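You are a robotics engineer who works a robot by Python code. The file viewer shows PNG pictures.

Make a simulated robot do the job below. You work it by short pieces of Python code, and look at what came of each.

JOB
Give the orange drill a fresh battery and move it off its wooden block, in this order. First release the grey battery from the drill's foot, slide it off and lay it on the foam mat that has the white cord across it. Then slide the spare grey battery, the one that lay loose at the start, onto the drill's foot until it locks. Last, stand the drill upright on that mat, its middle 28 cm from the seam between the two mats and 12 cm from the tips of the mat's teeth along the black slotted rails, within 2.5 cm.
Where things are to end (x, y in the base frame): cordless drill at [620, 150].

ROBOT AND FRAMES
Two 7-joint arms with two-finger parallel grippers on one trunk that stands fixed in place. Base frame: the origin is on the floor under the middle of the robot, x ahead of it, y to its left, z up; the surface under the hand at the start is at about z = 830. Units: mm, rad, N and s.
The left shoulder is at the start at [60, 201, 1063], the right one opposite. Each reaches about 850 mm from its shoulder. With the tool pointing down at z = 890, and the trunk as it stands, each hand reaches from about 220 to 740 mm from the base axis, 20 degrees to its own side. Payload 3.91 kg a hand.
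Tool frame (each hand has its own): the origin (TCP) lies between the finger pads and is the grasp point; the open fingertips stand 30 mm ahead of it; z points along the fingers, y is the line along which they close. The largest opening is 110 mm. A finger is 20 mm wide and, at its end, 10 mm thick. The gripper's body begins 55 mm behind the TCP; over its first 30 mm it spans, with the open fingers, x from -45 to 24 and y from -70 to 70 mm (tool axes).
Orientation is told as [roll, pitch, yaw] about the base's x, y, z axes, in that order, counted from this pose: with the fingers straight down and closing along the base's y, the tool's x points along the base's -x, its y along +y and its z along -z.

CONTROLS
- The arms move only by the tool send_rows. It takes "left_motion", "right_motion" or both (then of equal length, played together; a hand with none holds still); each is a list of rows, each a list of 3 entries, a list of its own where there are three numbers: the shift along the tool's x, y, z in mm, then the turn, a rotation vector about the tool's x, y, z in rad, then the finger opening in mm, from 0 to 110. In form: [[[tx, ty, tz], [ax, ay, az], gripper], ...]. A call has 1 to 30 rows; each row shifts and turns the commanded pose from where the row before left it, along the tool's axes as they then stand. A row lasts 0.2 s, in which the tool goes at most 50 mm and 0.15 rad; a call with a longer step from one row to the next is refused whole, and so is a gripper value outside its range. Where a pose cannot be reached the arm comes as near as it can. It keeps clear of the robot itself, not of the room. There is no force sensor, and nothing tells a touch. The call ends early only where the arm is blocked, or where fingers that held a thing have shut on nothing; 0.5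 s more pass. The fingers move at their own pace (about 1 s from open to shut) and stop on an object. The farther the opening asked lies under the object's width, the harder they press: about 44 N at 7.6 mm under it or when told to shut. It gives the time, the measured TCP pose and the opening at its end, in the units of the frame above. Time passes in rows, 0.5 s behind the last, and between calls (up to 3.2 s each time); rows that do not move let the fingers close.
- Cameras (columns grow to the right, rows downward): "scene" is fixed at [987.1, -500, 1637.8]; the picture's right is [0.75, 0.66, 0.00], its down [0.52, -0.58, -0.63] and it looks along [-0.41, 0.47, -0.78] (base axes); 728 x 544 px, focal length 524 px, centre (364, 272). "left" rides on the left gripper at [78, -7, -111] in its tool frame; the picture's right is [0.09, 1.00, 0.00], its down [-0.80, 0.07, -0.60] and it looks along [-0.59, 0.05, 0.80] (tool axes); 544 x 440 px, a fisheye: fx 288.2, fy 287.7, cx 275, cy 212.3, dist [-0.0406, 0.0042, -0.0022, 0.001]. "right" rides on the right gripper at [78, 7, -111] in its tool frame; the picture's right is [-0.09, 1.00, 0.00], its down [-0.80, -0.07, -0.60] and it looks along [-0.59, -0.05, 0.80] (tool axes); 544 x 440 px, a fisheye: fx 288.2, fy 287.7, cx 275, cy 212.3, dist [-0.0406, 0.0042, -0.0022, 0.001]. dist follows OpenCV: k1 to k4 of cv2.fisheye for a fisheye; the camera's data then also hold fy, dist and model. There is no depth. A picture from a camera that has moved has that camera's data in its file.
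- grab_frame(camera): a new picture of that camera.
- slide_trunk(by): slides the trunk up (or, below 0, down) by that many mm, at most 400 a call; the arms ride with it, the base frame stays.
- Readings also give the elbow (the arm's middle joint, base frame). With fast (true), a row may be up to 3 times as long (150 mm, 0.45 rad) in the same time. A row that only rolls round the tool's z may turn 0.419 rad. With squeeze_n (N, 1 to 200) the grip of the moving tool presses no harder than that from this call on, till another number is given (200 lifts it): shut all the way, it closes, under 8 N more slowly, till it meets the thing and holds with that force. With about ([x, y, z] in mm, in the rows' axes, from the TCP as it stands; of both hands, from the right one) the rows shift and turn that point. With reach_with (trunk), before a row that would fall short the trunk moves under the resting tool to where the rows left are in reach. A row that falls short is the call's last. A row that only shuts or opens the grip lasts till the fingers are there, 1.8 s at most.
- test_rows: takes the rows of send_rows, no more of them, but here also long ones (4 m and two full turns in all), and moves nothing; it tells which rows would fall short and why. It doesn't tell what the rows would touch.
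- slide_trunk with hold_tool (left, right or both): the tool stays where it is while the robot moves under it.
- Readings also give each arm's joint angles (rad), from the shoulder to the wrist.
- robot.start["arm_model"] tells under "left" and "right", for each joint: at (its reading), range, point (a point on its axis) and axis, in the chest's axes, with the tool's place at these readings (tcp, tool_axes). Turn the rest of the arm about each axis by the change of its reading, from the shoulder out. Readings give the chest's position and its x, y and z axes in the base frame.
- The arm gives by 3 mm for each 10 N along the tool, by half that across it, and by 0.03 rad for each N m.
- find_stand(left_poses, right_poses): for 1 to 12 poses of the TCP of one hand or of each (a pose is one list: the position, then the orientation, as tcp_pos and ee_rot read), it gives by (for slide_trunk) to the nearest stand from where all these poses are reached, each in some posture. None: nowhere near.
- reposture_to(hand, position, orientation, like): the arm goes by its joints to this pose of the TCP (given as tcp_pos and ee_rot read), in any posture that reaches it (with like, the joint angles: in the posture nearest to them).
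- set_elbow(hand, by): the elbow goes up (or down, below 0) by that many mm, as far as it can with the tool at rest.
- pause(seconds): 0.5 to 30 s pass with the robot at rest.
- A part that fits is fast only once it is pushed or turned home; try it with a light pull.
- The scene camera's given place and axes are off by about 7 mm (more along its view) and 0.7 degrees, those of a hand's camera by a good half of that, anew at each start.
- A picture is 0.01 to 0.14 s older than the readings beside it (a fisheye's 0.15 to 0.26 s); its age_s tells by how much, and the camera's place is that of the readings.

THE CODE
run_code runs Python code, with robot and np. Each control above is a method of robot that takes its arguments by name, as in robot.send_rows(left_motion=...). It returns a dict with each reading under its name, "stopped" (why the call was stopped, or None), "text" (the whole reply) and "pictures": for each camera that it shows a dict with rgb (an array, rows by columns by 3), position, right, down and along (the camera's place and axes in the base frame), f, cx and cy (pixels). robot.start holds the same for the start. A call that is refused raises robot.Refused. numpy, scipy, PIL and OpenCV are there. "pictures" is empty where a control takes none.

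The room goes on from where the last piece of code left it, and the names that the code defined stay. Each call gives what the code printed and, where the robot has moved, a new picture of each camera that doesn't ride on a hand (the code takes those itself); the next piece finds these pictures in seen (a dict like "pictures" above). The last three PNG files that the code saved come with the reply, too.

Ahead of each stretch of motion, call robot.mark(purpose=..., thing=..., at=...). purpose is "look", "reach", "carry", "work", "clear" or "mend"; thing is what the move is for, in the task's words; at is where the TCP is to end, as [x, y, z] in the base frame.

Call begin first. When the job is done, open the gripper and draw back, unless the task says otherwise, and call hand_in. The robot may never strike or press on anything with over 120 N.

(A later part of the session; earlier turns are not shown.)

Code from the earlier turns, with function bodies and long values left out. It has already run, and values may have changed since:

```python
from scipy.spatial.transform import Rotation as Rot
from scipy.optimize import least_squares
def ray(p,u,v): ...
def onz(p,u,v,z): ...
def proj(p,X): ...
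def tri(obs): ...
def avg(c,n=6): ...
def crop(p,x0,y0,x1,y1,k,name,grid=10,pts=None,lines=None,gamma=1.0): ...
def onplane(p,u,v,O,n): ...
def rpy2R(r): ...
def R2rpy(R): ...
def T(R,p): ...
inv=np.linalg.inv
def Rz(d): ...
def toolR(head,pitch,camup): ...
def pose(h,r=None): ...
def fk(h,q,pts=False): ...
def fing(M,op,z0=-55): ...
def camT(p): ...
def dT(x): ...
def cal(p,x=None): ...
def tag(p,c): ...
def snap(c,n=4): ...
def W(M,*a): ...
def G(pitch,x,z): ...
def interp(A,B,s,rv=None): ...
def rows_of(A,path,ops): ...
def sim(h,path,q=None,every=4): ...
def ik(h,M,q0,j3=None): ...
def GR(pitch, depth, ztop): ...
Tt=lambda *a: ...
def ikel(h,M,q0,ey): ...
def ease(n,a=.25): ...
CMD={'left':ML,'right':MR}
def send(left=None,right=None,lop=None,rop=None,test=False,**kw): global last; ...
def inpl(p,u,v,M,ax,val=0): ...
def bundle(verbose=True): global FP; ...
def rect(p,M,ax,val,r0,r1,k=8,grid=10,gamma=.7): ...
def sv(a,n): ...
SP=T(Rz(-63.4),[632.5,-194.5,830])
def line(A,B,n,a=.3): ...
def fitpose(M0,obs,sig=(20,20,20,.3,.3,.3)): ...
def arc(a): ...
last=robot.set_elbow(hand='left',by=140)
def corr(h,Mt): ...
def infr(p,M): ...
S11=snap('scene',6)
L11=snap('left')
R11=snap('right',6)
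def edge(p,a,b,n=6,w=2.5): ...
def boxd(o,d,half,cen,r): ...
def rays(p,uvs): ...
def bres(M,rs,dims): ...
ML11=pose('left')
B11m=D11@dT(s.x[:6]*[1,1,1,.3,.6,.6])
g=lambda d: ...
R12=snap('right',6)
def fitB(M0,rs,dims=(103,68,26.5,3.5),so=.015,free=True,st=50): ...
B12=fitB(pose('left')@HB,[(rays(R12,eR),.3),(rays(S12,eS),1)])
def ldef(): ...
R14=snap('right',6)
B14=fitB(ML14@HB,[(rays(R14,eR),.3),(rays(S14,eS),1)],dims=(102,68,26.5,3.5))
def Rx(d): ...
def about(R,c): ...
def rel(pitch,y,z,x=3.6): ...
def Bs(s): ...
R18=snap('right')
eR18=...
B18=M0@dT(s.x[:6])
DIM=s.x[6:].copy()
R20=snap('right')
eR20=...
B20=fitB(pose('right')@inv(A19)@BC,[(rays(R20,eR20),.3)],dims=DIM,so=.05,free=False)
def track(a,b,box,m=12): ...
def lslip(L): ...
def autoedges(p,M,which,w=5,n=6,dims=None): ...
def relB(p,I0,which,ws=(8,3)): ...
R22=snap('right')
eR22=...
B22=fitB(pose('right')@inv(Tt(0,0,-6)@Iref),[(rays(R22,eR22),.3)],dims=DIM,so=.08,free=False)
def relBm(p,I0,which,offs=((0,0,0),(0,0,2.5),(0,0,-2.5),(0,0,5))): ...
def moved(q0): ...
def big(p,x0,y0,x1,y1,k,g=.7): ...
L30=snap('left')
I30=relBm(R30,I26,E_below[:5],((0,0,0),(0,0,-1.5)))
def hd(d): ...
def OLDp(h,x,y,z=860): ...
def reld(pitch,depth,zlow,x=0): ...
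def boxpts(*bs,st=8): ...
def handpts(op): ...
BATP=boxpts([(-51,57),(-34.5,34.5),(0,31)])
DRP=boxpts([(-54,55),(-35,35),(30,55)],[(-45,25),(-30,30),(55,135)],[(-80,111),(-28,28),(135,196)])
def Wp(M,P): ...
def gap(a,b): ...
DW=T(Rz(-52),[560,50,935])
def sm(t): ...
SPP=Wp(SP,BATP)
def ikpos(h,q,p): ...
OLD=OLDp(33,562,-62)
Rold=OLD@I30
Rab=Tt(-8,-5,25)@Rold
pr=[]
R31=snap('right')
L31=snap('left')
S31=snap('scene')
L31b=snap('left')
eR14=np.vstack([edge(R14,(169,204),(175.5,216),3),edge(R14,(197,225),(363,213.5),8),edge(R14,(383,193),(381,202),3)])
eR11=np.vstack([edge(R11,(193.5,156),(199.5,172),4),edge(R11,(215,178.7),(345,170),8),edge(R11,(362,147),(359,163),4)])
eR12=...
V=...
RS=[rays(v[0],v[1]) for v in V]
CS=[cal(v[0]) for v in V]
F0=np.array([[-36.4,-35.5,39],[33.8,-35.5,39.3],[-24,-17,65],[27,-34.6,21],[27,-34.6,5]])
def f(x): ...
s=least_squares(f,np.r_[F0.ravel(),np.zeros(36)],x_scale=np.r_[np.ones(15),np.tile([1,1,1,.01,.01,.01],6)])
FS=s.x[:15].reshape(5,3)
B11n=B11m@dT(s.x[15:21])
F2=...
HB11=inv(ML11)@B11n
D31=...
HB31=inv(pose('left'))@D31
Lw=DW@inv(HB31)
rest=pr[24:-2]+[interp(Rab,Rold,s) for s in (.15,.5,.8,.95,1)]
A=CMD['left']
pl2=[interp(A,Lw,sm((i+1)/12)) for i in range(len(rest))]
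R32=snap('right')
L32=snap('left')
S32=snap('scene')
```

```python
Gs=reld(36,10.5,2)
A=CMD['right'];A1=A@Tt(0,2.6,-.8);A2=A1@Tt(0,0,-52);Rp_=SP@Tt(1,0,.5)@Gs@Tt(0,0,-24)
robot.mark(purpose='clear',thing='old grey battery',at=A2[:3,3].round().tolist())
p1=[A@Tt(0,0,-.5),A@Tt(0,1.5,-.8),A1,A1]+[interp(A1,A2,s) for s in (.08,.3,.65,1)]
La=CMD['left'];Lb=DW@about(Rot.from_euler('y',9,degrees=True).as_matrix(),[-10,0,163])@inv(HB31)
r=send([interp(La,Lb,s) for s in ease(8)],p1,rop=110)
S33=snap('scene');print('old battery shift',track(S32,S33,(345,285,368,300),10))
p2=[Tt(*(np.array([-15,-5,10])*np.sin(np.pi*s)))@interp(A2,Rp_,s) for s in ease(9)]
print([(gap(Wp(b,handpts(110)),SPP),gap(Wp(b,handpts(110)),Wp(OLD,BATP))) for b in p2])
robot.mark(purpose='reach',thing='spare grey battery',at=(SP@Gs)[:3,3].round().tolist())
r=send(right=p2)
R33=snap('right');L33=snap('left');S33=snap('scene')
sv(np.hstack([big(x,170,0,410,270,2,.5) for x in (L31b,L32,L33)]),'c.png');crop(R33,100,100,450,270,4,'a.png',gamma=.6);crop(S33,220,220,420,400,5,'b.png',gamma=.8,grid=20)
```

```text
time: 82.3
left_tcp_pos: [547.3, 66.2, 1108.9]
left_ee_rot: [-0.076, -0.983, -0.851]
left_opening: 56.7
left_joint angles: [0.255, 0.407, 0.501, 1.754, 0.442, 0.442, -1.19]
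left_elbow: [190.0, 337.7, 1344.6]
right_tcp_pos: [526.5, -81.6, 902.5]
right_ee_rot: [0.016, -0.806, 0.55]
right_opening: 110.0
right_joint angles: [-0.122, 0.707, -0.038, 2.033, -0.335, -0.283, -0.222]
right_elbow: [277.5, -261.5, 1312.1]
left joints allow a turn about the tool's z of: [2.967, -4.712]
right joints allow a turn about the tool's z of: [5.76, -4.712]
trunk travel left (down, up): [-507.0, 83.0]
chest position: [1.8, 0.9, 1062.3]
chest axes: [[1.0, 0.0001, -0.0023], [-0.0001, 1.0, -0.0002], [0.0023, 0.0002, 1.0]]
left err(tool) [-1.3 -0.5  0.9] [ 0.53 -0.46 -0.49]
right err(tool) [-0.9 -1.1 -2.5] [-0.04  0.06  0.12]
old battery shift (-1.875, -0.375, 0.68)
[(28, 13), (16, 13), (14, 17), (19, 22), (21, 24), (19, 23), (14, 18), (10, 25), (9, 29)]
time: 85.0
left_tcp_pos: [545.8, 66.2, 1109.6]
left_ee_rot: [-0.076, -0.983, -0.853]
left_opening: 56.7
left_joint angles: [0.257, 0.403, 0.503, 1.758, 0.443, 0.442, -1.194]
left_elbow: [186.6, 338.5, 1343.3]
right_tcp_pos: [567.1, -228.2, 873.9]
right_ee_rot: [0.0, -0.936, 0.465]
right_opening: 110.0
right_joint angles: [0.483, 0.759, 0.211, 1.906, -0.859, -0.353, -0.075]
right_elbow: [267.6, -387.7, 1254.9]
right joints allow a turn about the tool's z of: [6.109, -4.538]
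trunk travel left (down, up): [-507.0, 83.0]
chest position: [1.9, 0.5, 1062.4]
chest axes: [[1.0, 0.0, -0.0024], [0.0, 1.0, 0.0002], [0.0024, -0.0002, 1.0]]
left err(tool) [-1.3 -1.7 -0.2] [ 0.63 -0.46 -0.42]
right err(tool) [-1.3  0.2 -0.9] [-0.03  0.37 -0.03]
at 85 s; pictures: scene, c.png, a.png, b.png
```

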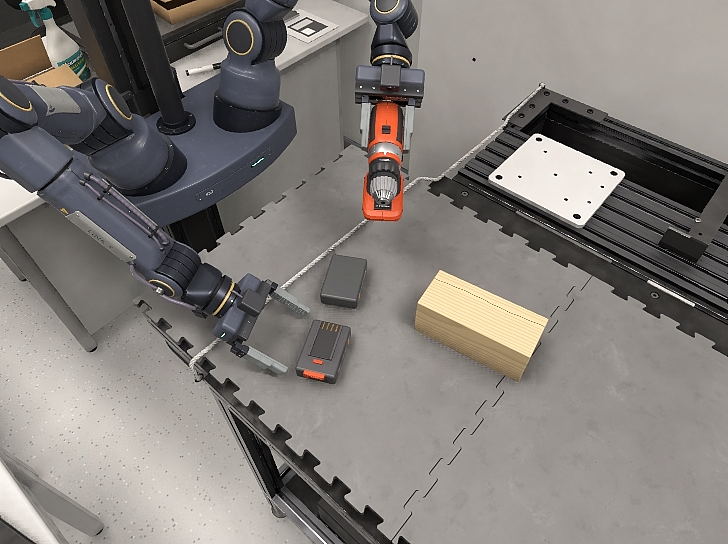

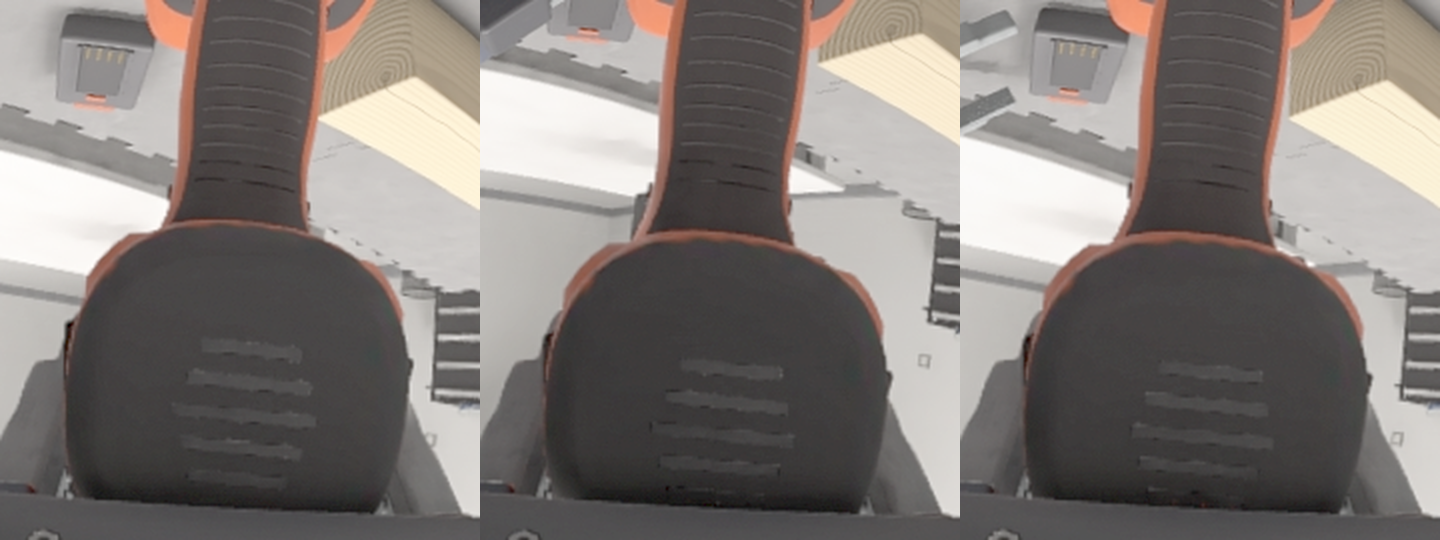

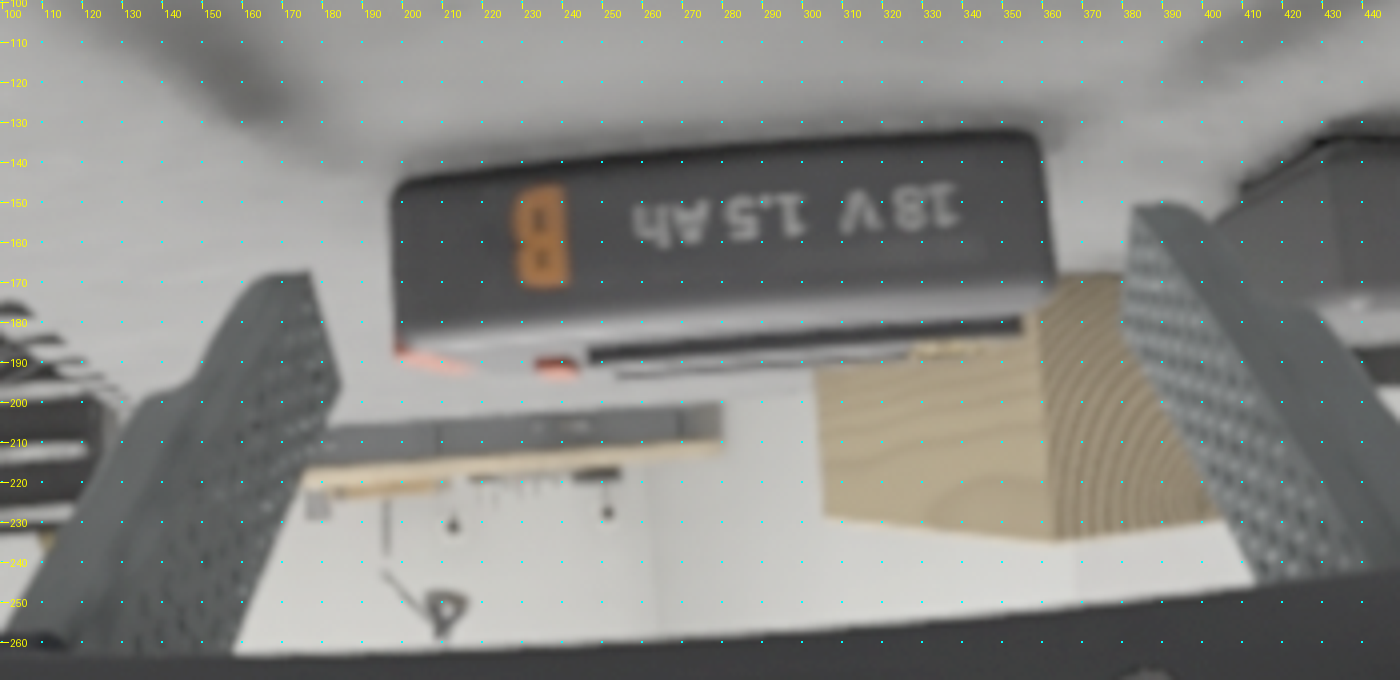

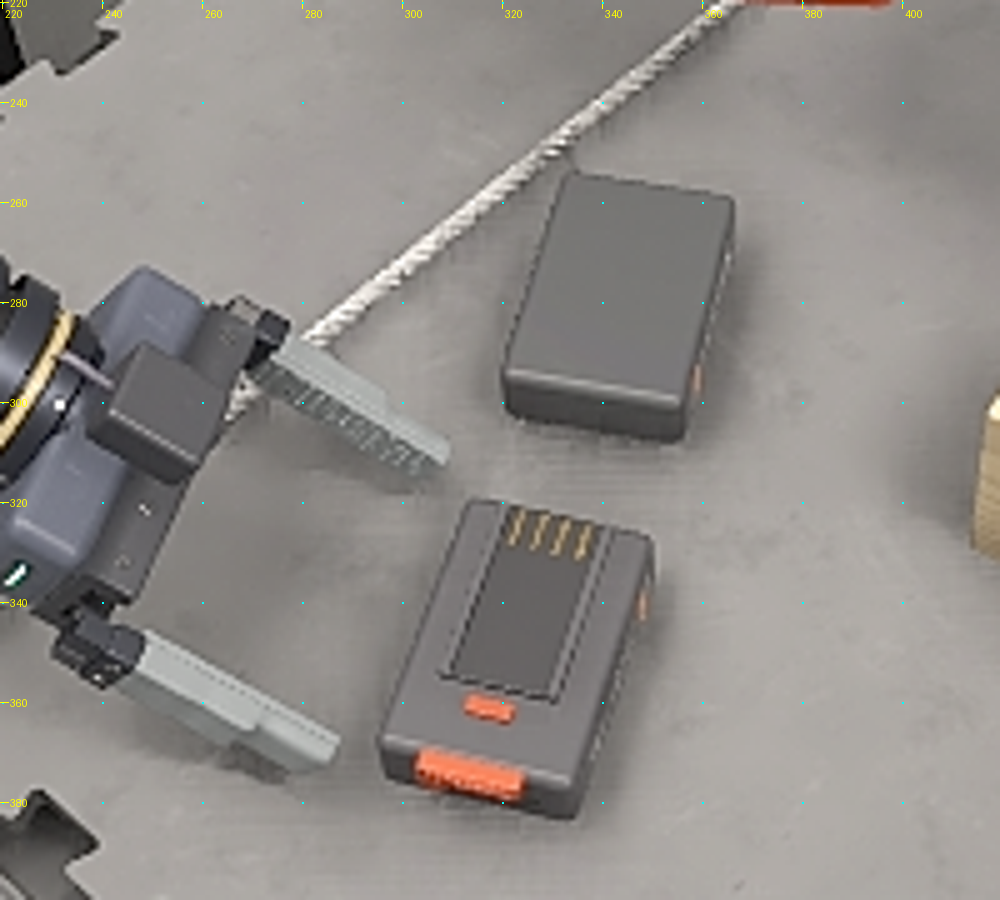

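```python
MR33=pose('right')
eR=np.vstack([edge(R33,(197,155),(197.7,178),5),edge(R33,(208,143.3),(250,138),4),edge(R33,(270,136),(345,131.5),6),edge(R33,(360,142),(363.3,166),5)])
SPa=SP@Tt(1,0,.5)
eS=autoedges(S33,SPa,[((0,-1,1),-.8,.8),((-1,0,1),.75,.95,2),((-1,0,1),-.95,-.75,2),((1,0,-1),.65,.9,2),((1,0,-1),-.9,-.7,2),((0,1,-1),-.8,.8)],1.5)
SB=fitB(SPa,[(rays(R33,eR),.25),(rays(S33,eS),1.)],dims=DIM,so=.006,free=False)
SBr=fitB(SB,[(rays(R33,eR),.25)],dims=DIM,so=.004,free=False)
print(SB,inv(SBr)@MR33)
print('tower',[inpl(R33,*uv,SBr,1,-21) for uv in [(246.5,186.8),(246.5,190.8),(355,178.3),(355.3,182.8)]],'latch',[inpl(R33,*uv,SBr,1,-8) for uv in [(233,189),(244,191.5)]])
print('B',[inpl(R33,*uv,SBr,1,-34.6) for uv in [(240,145.5),(242,171)]])
crop(R33,185,170,375,200,8,'a.png',gamma=.7,grid=5)
crop(S33,345,85,425,235,6,'b.png',gamma=.7);crop(L33,220,0,370,260,4,'c.png',gamma=.5)
print('old corners',[onz(cal(S33),*uv,861).round() for uv in [(320,293),(356.5,299.5),(366.5,259),(332,254)]])
```

```text
fitB [0.1 0.3 0.2] [-0.36  0.22  0.19] [ 0. -0.] [ 0.3 -0.4  0.2  0.4 -0.1  0.1 -0.1 -0.  -0.  -0.2  0.  -0.2 -0.2 -0.3 -0.1  0.1  0.5  0.1  0.5  0.7 -0.4 -0.3 -2.3 -2.2 -2.1 -2.  -0.6 -0.5 -0.8 -0.   1.2
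  1.1  0.9  1.1 -2.3 -2.2 -2.4  1.4 -2.3  0.4]
fitB [-0.  -0.2  0.1] [ 0.01  0.01 -0.01] [-0.  0.] [ 0.2 -0.5  0.1  0.3 -0.2  0.1 -0.1  0.1  0.1 -0.1  0.1 -0.  -0.1 -0.2  0.1 -0.3  0.2 -0.3  0.1  0.3]
[[   0.451    0.893    0.007  633.273]
 [  -0.893    0.451   -0.001 -195.353]
 [  -0.004   -0.006    1.     830.718]
 [   0.       0.       0.       1.   ]] [[  0.002  -1.      0.004  -0.626]
 [ -0.588   0.002   0.809 -73.932]
 [ -0.809  -0.004  -0.588  42.639]
 [  0.      0.      0.      1.   ]]
tower [array([ 22.3, -21. ,  28.9]), array([ 22.5, -21. ,  31.4]), array([-47.3, -21. ,  28.4]), array([-47.2, -21. ,  31.3])] latch [array([33.7, -8. , 28.5]), array([26.1, -8. , 30.8])]
B [array([ 22.7, -34.6,   4.8]), array([ 22.4, -34.6,  20.4])]
old corners [array([ 553., -119.,  861.]), array([613., -86., 861.]), array([564.,  -1., 861.]), array([504., -35., 861.])]
at 85 s; pictures: a.png, b.png, c.png
```

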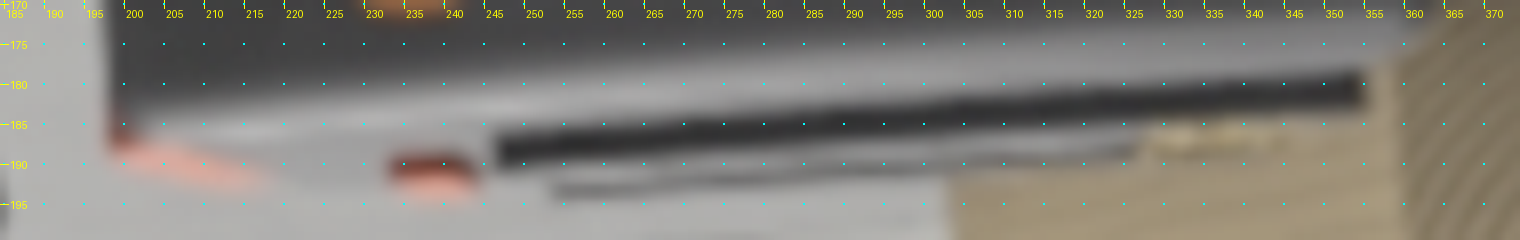

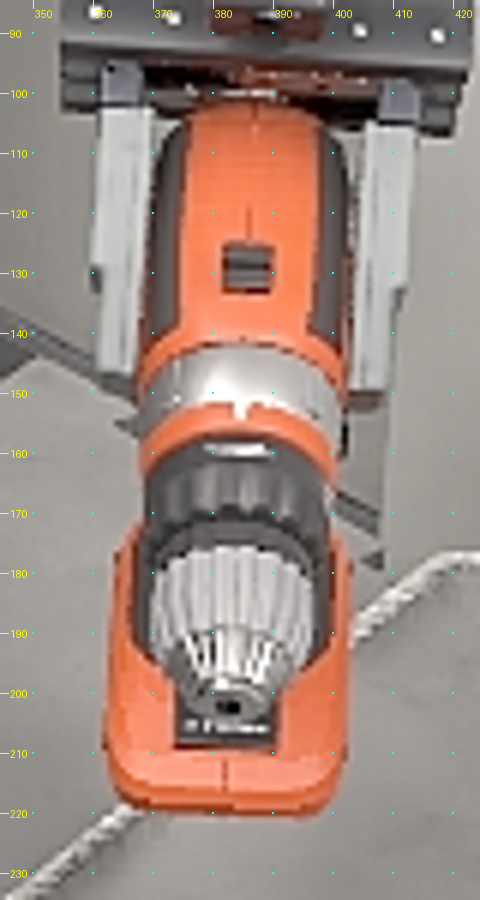

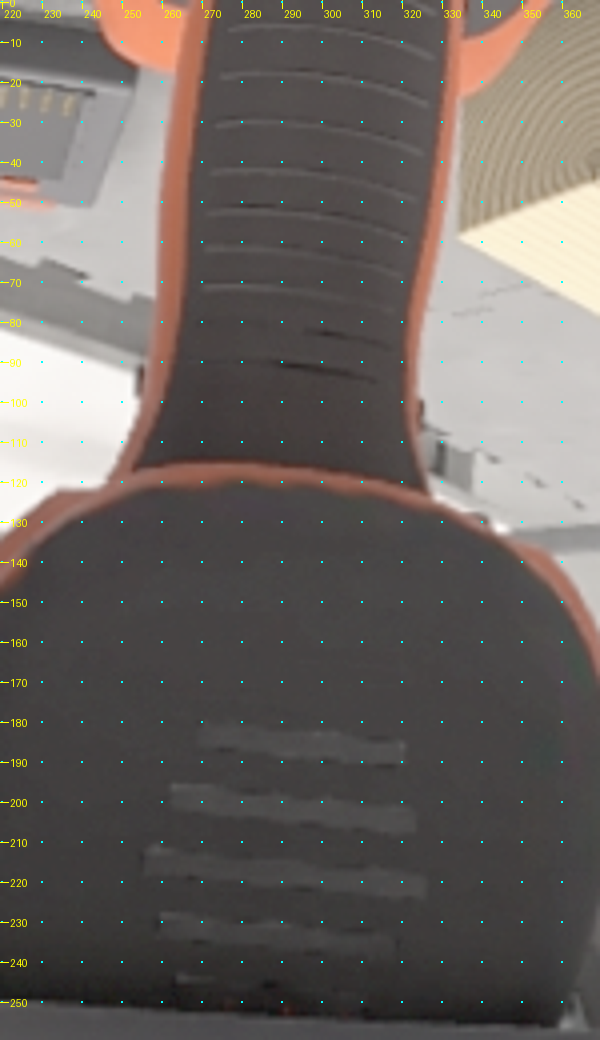

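```python
import inspect
S34=snap('scene',6);L34=snap('left',6);R34=snap('right',6)
print(last['text'])
crop(S34,240,60,500,330,4,'a.png',grid=20)
crop(L34,0,0,544,440,2,'b.png',grid=40)
crop(R34,0,0,544,440,2,'c.png',grid=40)
```

```text
time: 85.0
left_tcp_pos: [545.8, 66.2, 1109.6]
left_ee_rot: [-0.076, -0.983, -0.853]
left_opening: 56.7
left_joint angles: [0.257, 0.403, 0.503, 1.758, 0.443, 0.442, -1.194]
left_elbow: [186.6, 338.5, 1343.3]
right_tcp_pos: [567.1, -228.2, 873.9]
right_ee_rot: [0.0, -0.936, 0.465]
right_opening: 110.0
right_joint angles: [0.483, 0.759, 0.211, 1.906, -0.859, -0.353, -0.075]
right_elbow: [267.6, -387.7, 1254.9]
right joints allow a turn about the tool's z of: [6.109, -4.538]
trunk travel left (down, up): [-507.0, 83.0]
chest position: [1.9, 0.5, 1062.4]
chest axes: [[1.0, 0.0, -0.0024], [0.0, 1.0, 0.0002], [0.0024, -0.0002, 1.0]]
at 85 s; pictures: a.png, b.png, c.png
```

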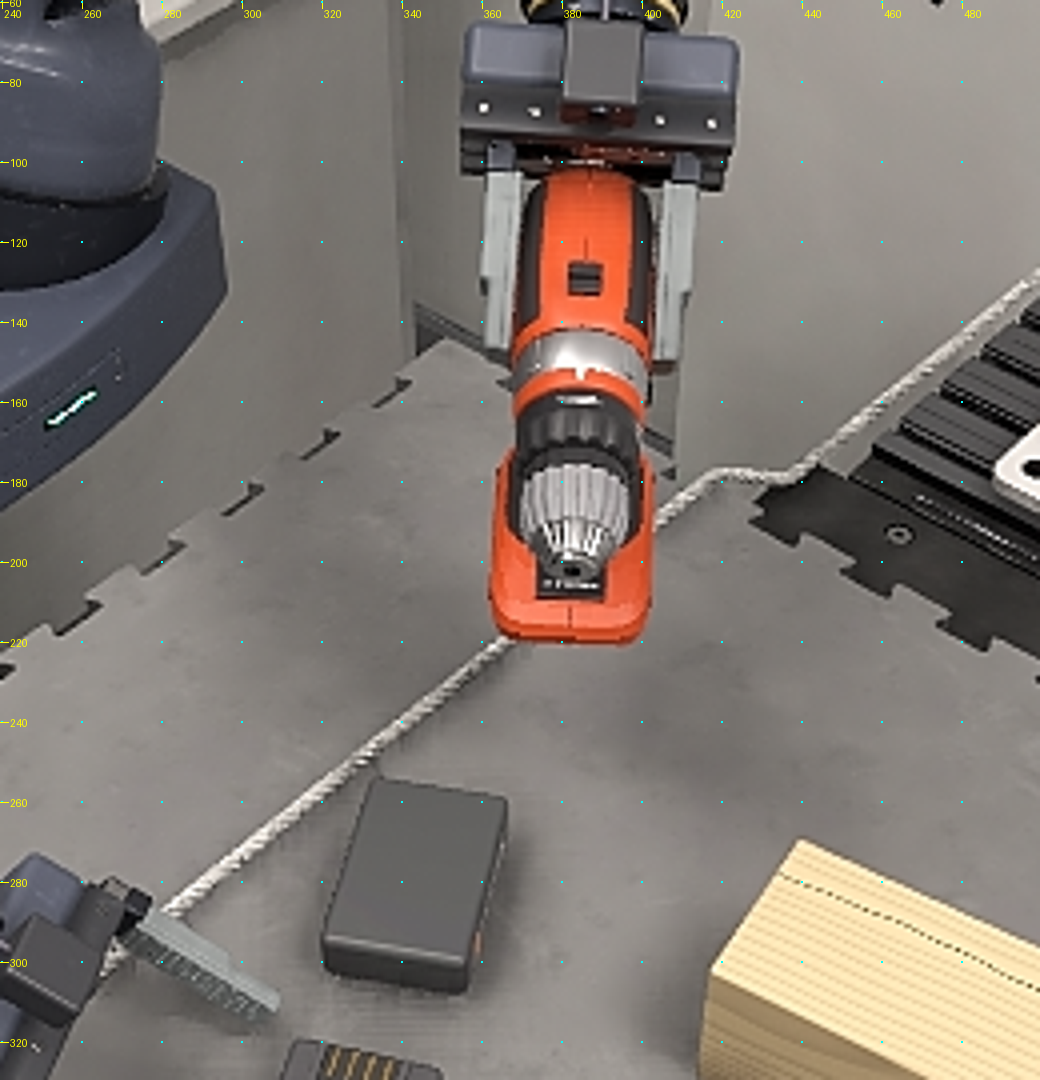

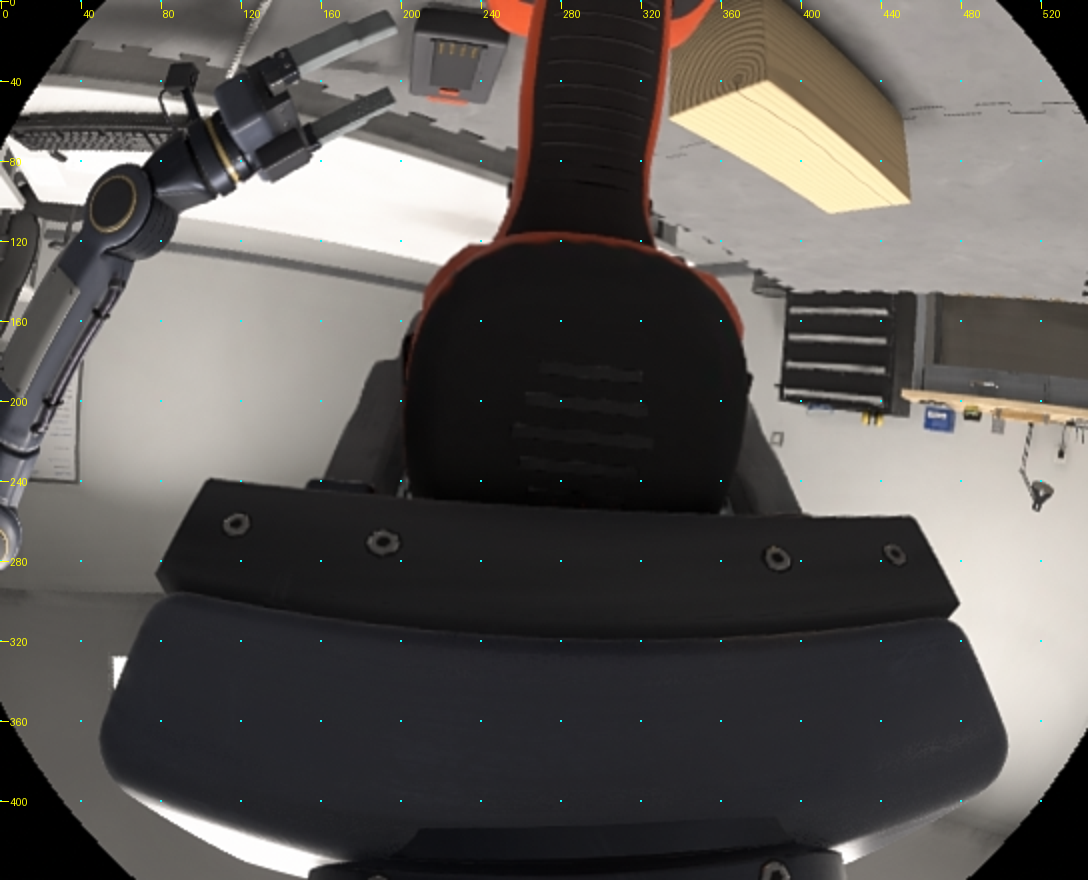

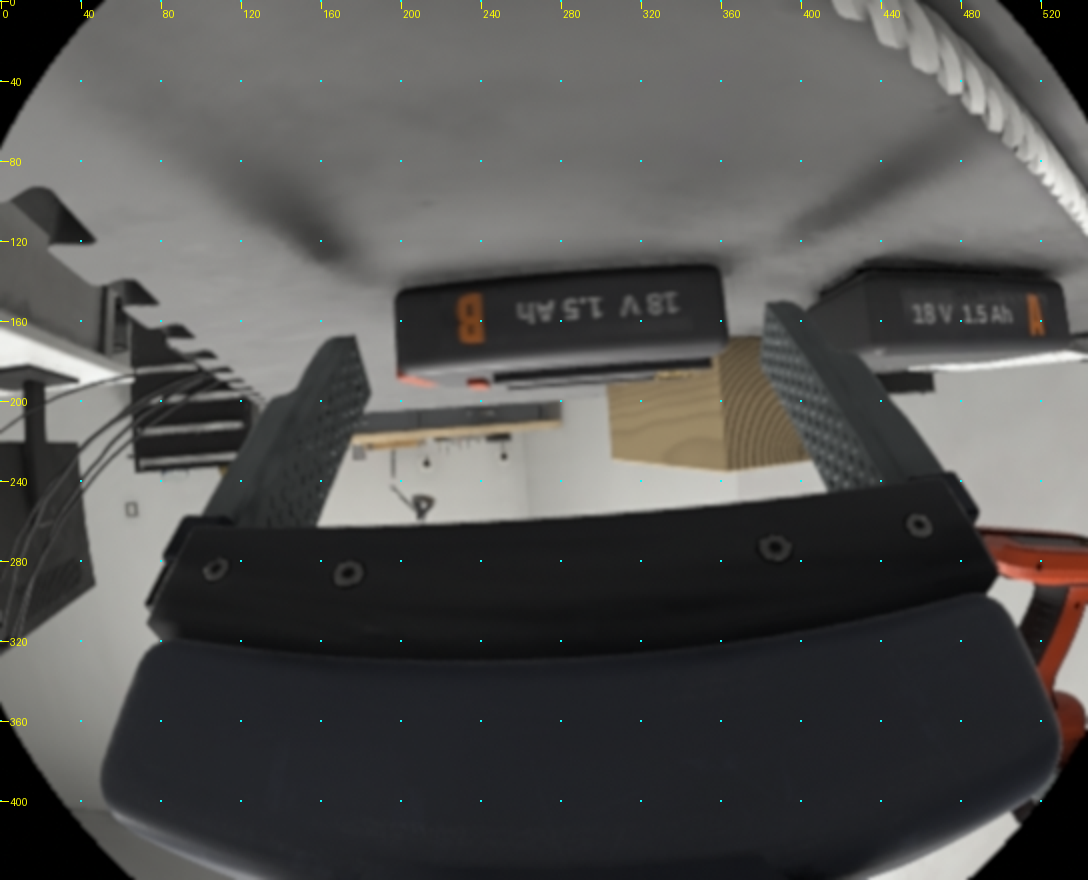

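```python
obs=[(S34,F2['tip'],(382.4,202.2)),(S34,F2['Y'],(384.3,152.5)),(S34,F2['sw'],(385.5,129)),(L34,F2['ribR'],(256,214)),(L34,F2['ribL'],(326,221))]
D34=fitpose(pose('left')@HB31,obs,sig=(6,3,6,.05,.2,.05))
HB34=inv(pose('left'))@D34
print(D34.round(3)); print(inv(HB34).round(3)); print(inv(HB11).round(3))
crop(cal(R34),464,240,544,400,7,'c.png',grid=10,pts=[W(D34,*f) for f in FS[:3]],gamma=.7)
crop(cal(S34),340,100,430,230,8,'a.png',grid=10,pts=[W(D34,*f) for f in F2.values()],gamma=.8)
crop(S34,200,220,480,460,4,'b.png',grid=20)
```

```text
fit [-1.1  1.2  0.9] [0.55 1.39 0.22] [-0.1 -0.5  0.1  0.5 -0.   0.1 -0.   0.1  0.  -0.1]
[[  0.604   0.79    0.108 542.776]
 [ -0.778   0.614  -0.135  67.829]
 [ -0.172  -0.002   0.985 937.723]
 [  0.      0.      0.      1.   ]]
[[ -0.402   0.013   0.916 -26.529]
 [ -0.03    0.999  -0.027   1.005]
 [ -0.915  -0.038  -0.401 169.849]
 [  0.      0.      0.      1.   ]]
[[ -0.556  -0.006   0.831 -21.046]
 [ -0.012   1.     -0.001   0.832]
 [ -0.831  -0.01   -0.556 169.99 ]
 [  0.      0.      0.      1.   ]]
at 85 s; pictures: c.png, a.png, b.png
```

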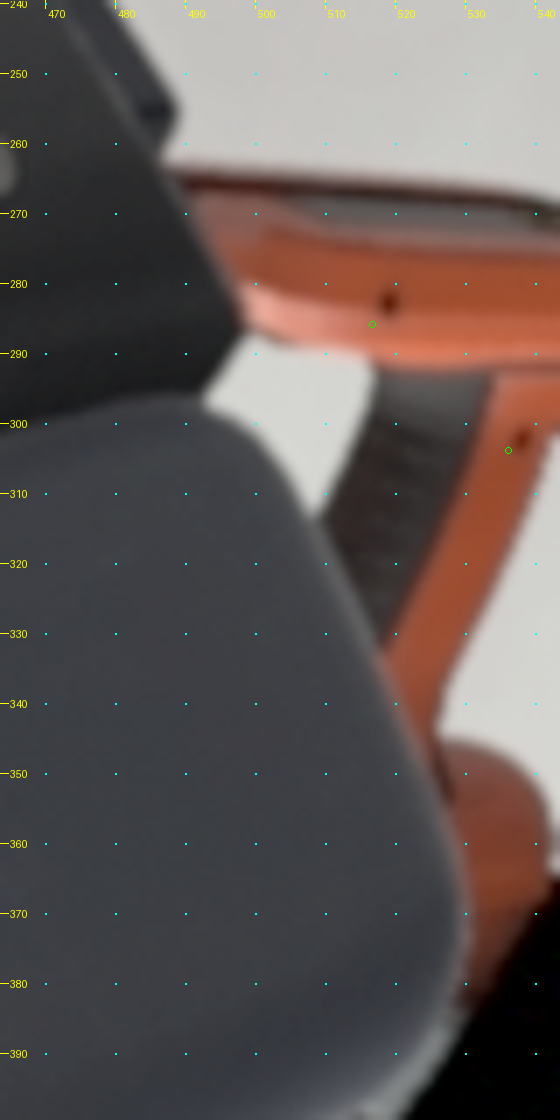

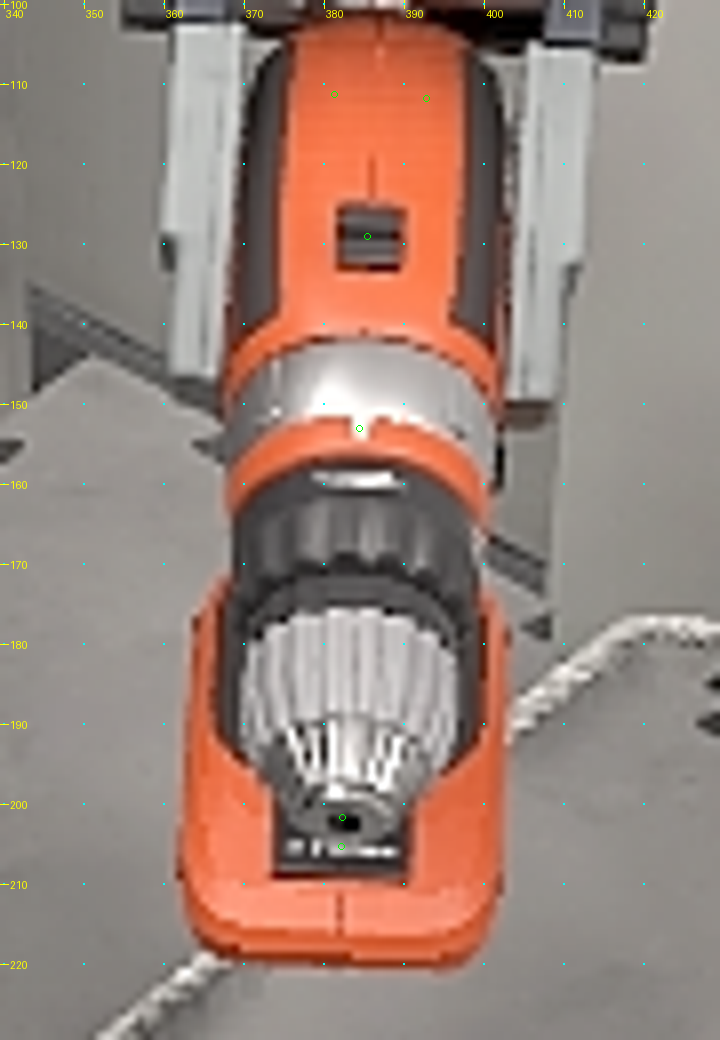

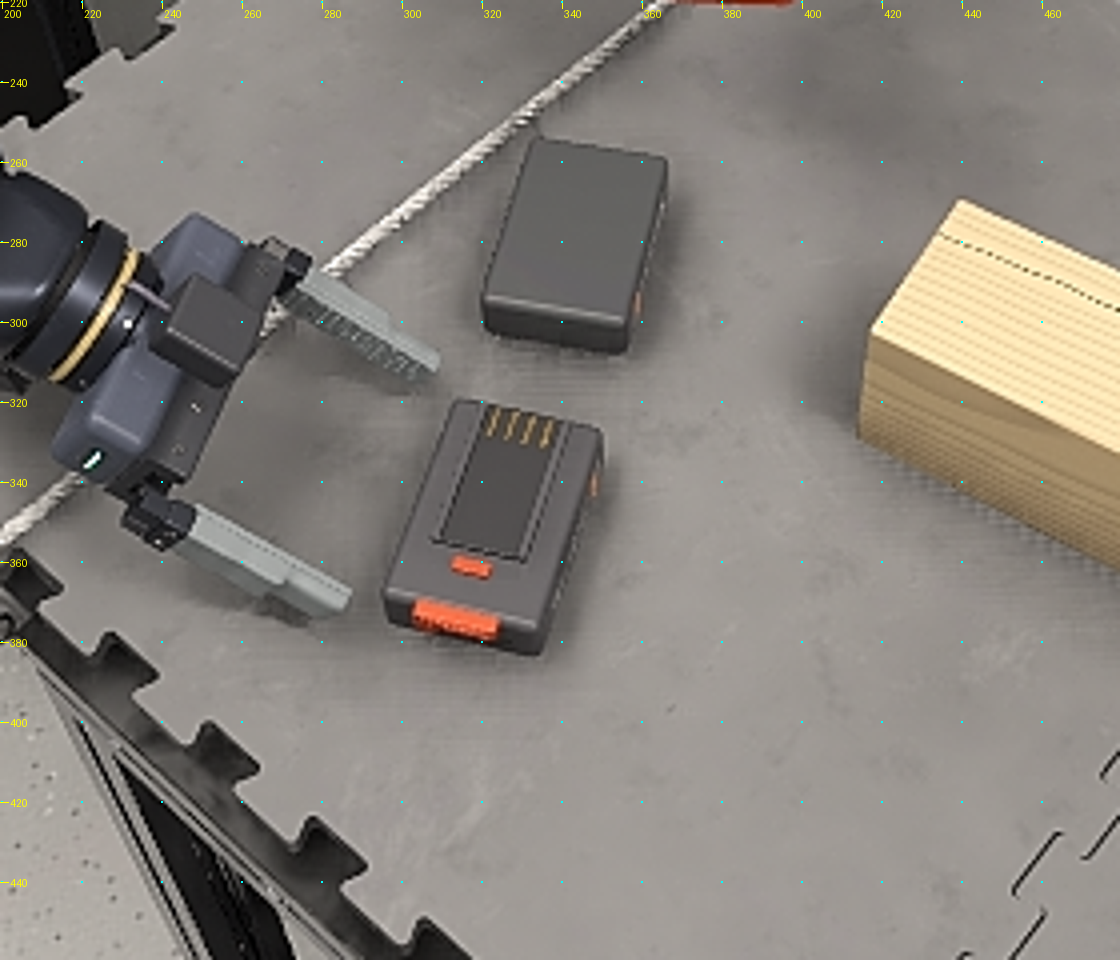

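```python
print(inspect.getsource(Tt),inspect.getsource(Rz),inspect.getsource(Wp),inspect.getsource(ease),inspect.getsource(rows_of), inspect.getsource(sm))
def Ryd(a): return Rot.from_rotvec([0,np.radians(a),0]).as_matrix()
def Dp(s,th,h,y=0): return T(np.eye(3),[s,y,h])@about(Ryd(th),[54,0,29.5])
H1=SB@Dp(-48,10,14)@inv(HB34)
print(H1.round(2))
pl=line(CMD['left'],corr('left',H1),14)
sim('left',pl)
for M in pl[::2]+[pl[-1]]:
    Dm=M@inv(CMD['left'])@pose('left')@HB34
    print((inv(SB)@Dm@[54,0,29.5,1])[:3].round(0),(inv(SB)@Dm@[-53,0,29.5,1])[:3].round(0))
q=sim('left',pl+line(pl[-1],SB@Dp(-30,0,0)@inv(HB11),8)+line(SB@Dp(-30,0,0)@inv(HB11),SB@Dp(10,0,-5)@inv(HB11),4))
pr=line(CMD['right'],corr('right',SB@Gs),6);pr=pr+[pr[-1]]*8
send(left=pl,right=pr,test=True)
```

```text
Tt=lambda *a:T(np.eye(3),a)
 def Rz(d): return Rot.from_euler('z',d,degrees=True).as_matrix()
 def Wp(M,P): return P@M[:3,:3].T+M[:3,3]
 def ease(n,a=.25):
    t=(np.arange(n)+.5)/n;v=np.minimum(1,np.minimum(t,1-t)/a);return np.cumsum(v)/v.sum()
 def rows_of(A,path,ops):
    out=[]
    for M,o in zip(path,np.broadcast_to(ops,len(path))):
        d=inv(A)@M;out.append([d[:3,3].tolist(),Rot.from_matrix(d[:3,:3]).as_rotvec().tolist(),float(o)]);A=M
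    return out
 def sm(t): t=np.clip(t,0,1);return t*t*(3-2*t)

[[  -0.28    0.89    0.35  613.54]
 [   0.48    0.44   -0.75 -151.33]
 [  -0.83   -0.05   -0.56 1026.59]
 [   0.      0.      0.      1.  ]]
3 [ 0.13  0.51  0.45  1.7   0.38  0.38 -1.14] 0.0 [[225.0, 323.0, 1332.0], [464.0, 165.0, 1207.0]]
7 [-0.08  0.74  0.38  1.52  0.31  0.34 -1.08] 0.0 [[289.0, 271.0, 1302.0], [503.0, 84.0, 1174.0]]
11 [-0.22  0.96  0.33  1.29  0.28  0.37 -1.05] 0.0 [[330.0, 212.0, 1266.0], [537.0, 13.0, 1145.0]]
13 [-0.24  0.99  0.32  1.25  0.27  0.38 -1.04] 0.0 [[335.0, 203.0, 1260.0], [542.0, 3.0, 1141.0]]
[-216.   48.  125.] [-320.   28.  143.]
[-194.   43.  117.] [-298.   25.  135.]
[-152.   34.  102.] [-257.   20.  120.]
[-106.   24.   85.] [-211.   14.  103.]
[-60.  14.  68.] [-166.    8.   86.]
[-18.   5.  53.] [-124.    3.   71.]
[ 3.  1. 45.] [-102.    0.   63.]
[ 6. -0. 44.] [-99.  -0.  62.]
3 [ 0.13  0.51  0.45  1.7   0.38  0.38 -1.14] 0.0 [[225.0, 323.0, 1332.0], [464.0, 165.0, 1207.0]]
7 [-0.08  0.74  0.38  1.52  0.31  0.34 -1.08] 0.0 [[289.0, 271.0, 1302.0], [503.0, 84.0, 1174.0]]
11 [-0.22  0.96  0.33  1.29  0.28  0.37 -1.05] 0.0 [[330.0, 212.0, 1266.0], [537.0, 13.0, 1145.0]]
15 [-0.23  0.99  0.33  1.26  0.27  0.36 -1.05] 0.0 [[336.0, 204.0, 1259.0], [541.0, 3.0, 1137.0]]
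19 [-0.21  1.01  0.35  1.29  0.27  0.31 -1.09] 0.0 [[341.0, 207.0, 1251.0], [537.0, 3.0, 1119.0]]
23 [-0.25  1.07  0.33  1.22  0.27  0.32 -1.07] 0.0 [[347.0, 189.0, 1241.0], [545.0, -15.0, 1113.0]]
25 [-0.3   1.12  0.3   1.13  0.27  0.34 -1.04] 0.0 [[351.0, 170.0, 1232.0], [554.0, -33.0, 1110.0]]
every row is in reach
at 85 s; pictures: scene
```

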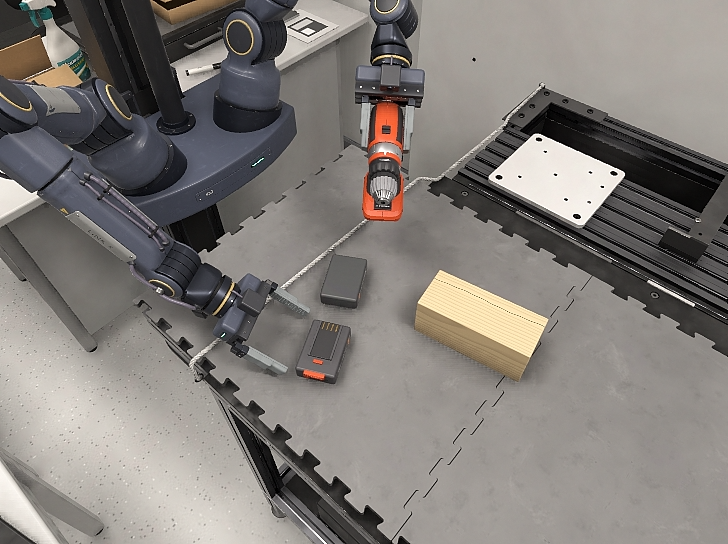

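```python
robot.mark(purpose='carry',thing='drill to the spare battery',at=H1[:3,3].round().tolist())
pr=[CMD['right']]*6+line(CMD['right'],corr('right',SB@Gs),8)
send(left=pl,right=pr)
S35=snap('scene',6);L35=snap('left',6);R35=snap('right',6)
print((inv(SB)@pose('right')).round(3))
D35=pose('left')@HB34
crop(cal(R35),140,80,544,300,3,'c.png',grid=20,pts=[W(D35,*f) for f in FS[:3]]+[W(SB,x,-34.5,z) for x in(-51,51) for z in (0,28.35)],gamma=.7)
crop(cal(S35),270,200,450,420,5,'a.png',grid=10,pts=[W(D35,*f) for f in F2.values()],gamma=.8)
crop(cal(L35),0,0,544,440,2,'b.png',grid=40,pts=[W(D35,*F2[k]) for k in ('ribR','ribL')],gamma=.7)
```

```text
time: 88.9
left_tcp_pos: [615.4, -150.6, 1025.3]
left_ee_rot: [-0.049, -0.975, -1.062]
left_opening: 56.7
left_joint angles: [-0.234, 0.979, 0.333, 1.267, 0.258, 0.361, -1.037]
left_elbow: [336.6, 208.2, 1263.8]
right_tcp_pos: [583.2, -221.5, 857.3]
right_ee_rot: [0.007, -0.945, 0.459]
right_opening: 110.0
right_joint angles: [0.452, 0.829, 0.194, 1.845, -0.829, -0.365, -0.094]
right_elbow: [281.9, -380.9, 1241.8]
left joints allow a turn about the tool's z of: [2.793, -4.538]
right joints allow a turn about the tool's z of: [6.109, -4.538]
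trunk travel left (down, up): [-507.0, 83.0]
chest position: [3.5, -1.7, 1062.1]
chest axes: [[1.0, 0.0, -0.0029], [0.0, 1.0, 0.0009], [0.0029, -0.0009, 1.0]]
left err(tool) [-0.4  0.3  0.6] [-0.29 -0.26  0.25]
right err(tool) [ 1.4 -0.5 -2.1] [ 0.09 -0.13  0.09]
[[ -0.002  -1.      0.002   0.668]
 [ -0.581   0.003   0.814 -56.648]
 [ -0.814   0.     -0.581  26.231]
 [  0.      0.      0.      1.   ]]
at 89 s; pictures: scene, c.png, a.png, b.png
```

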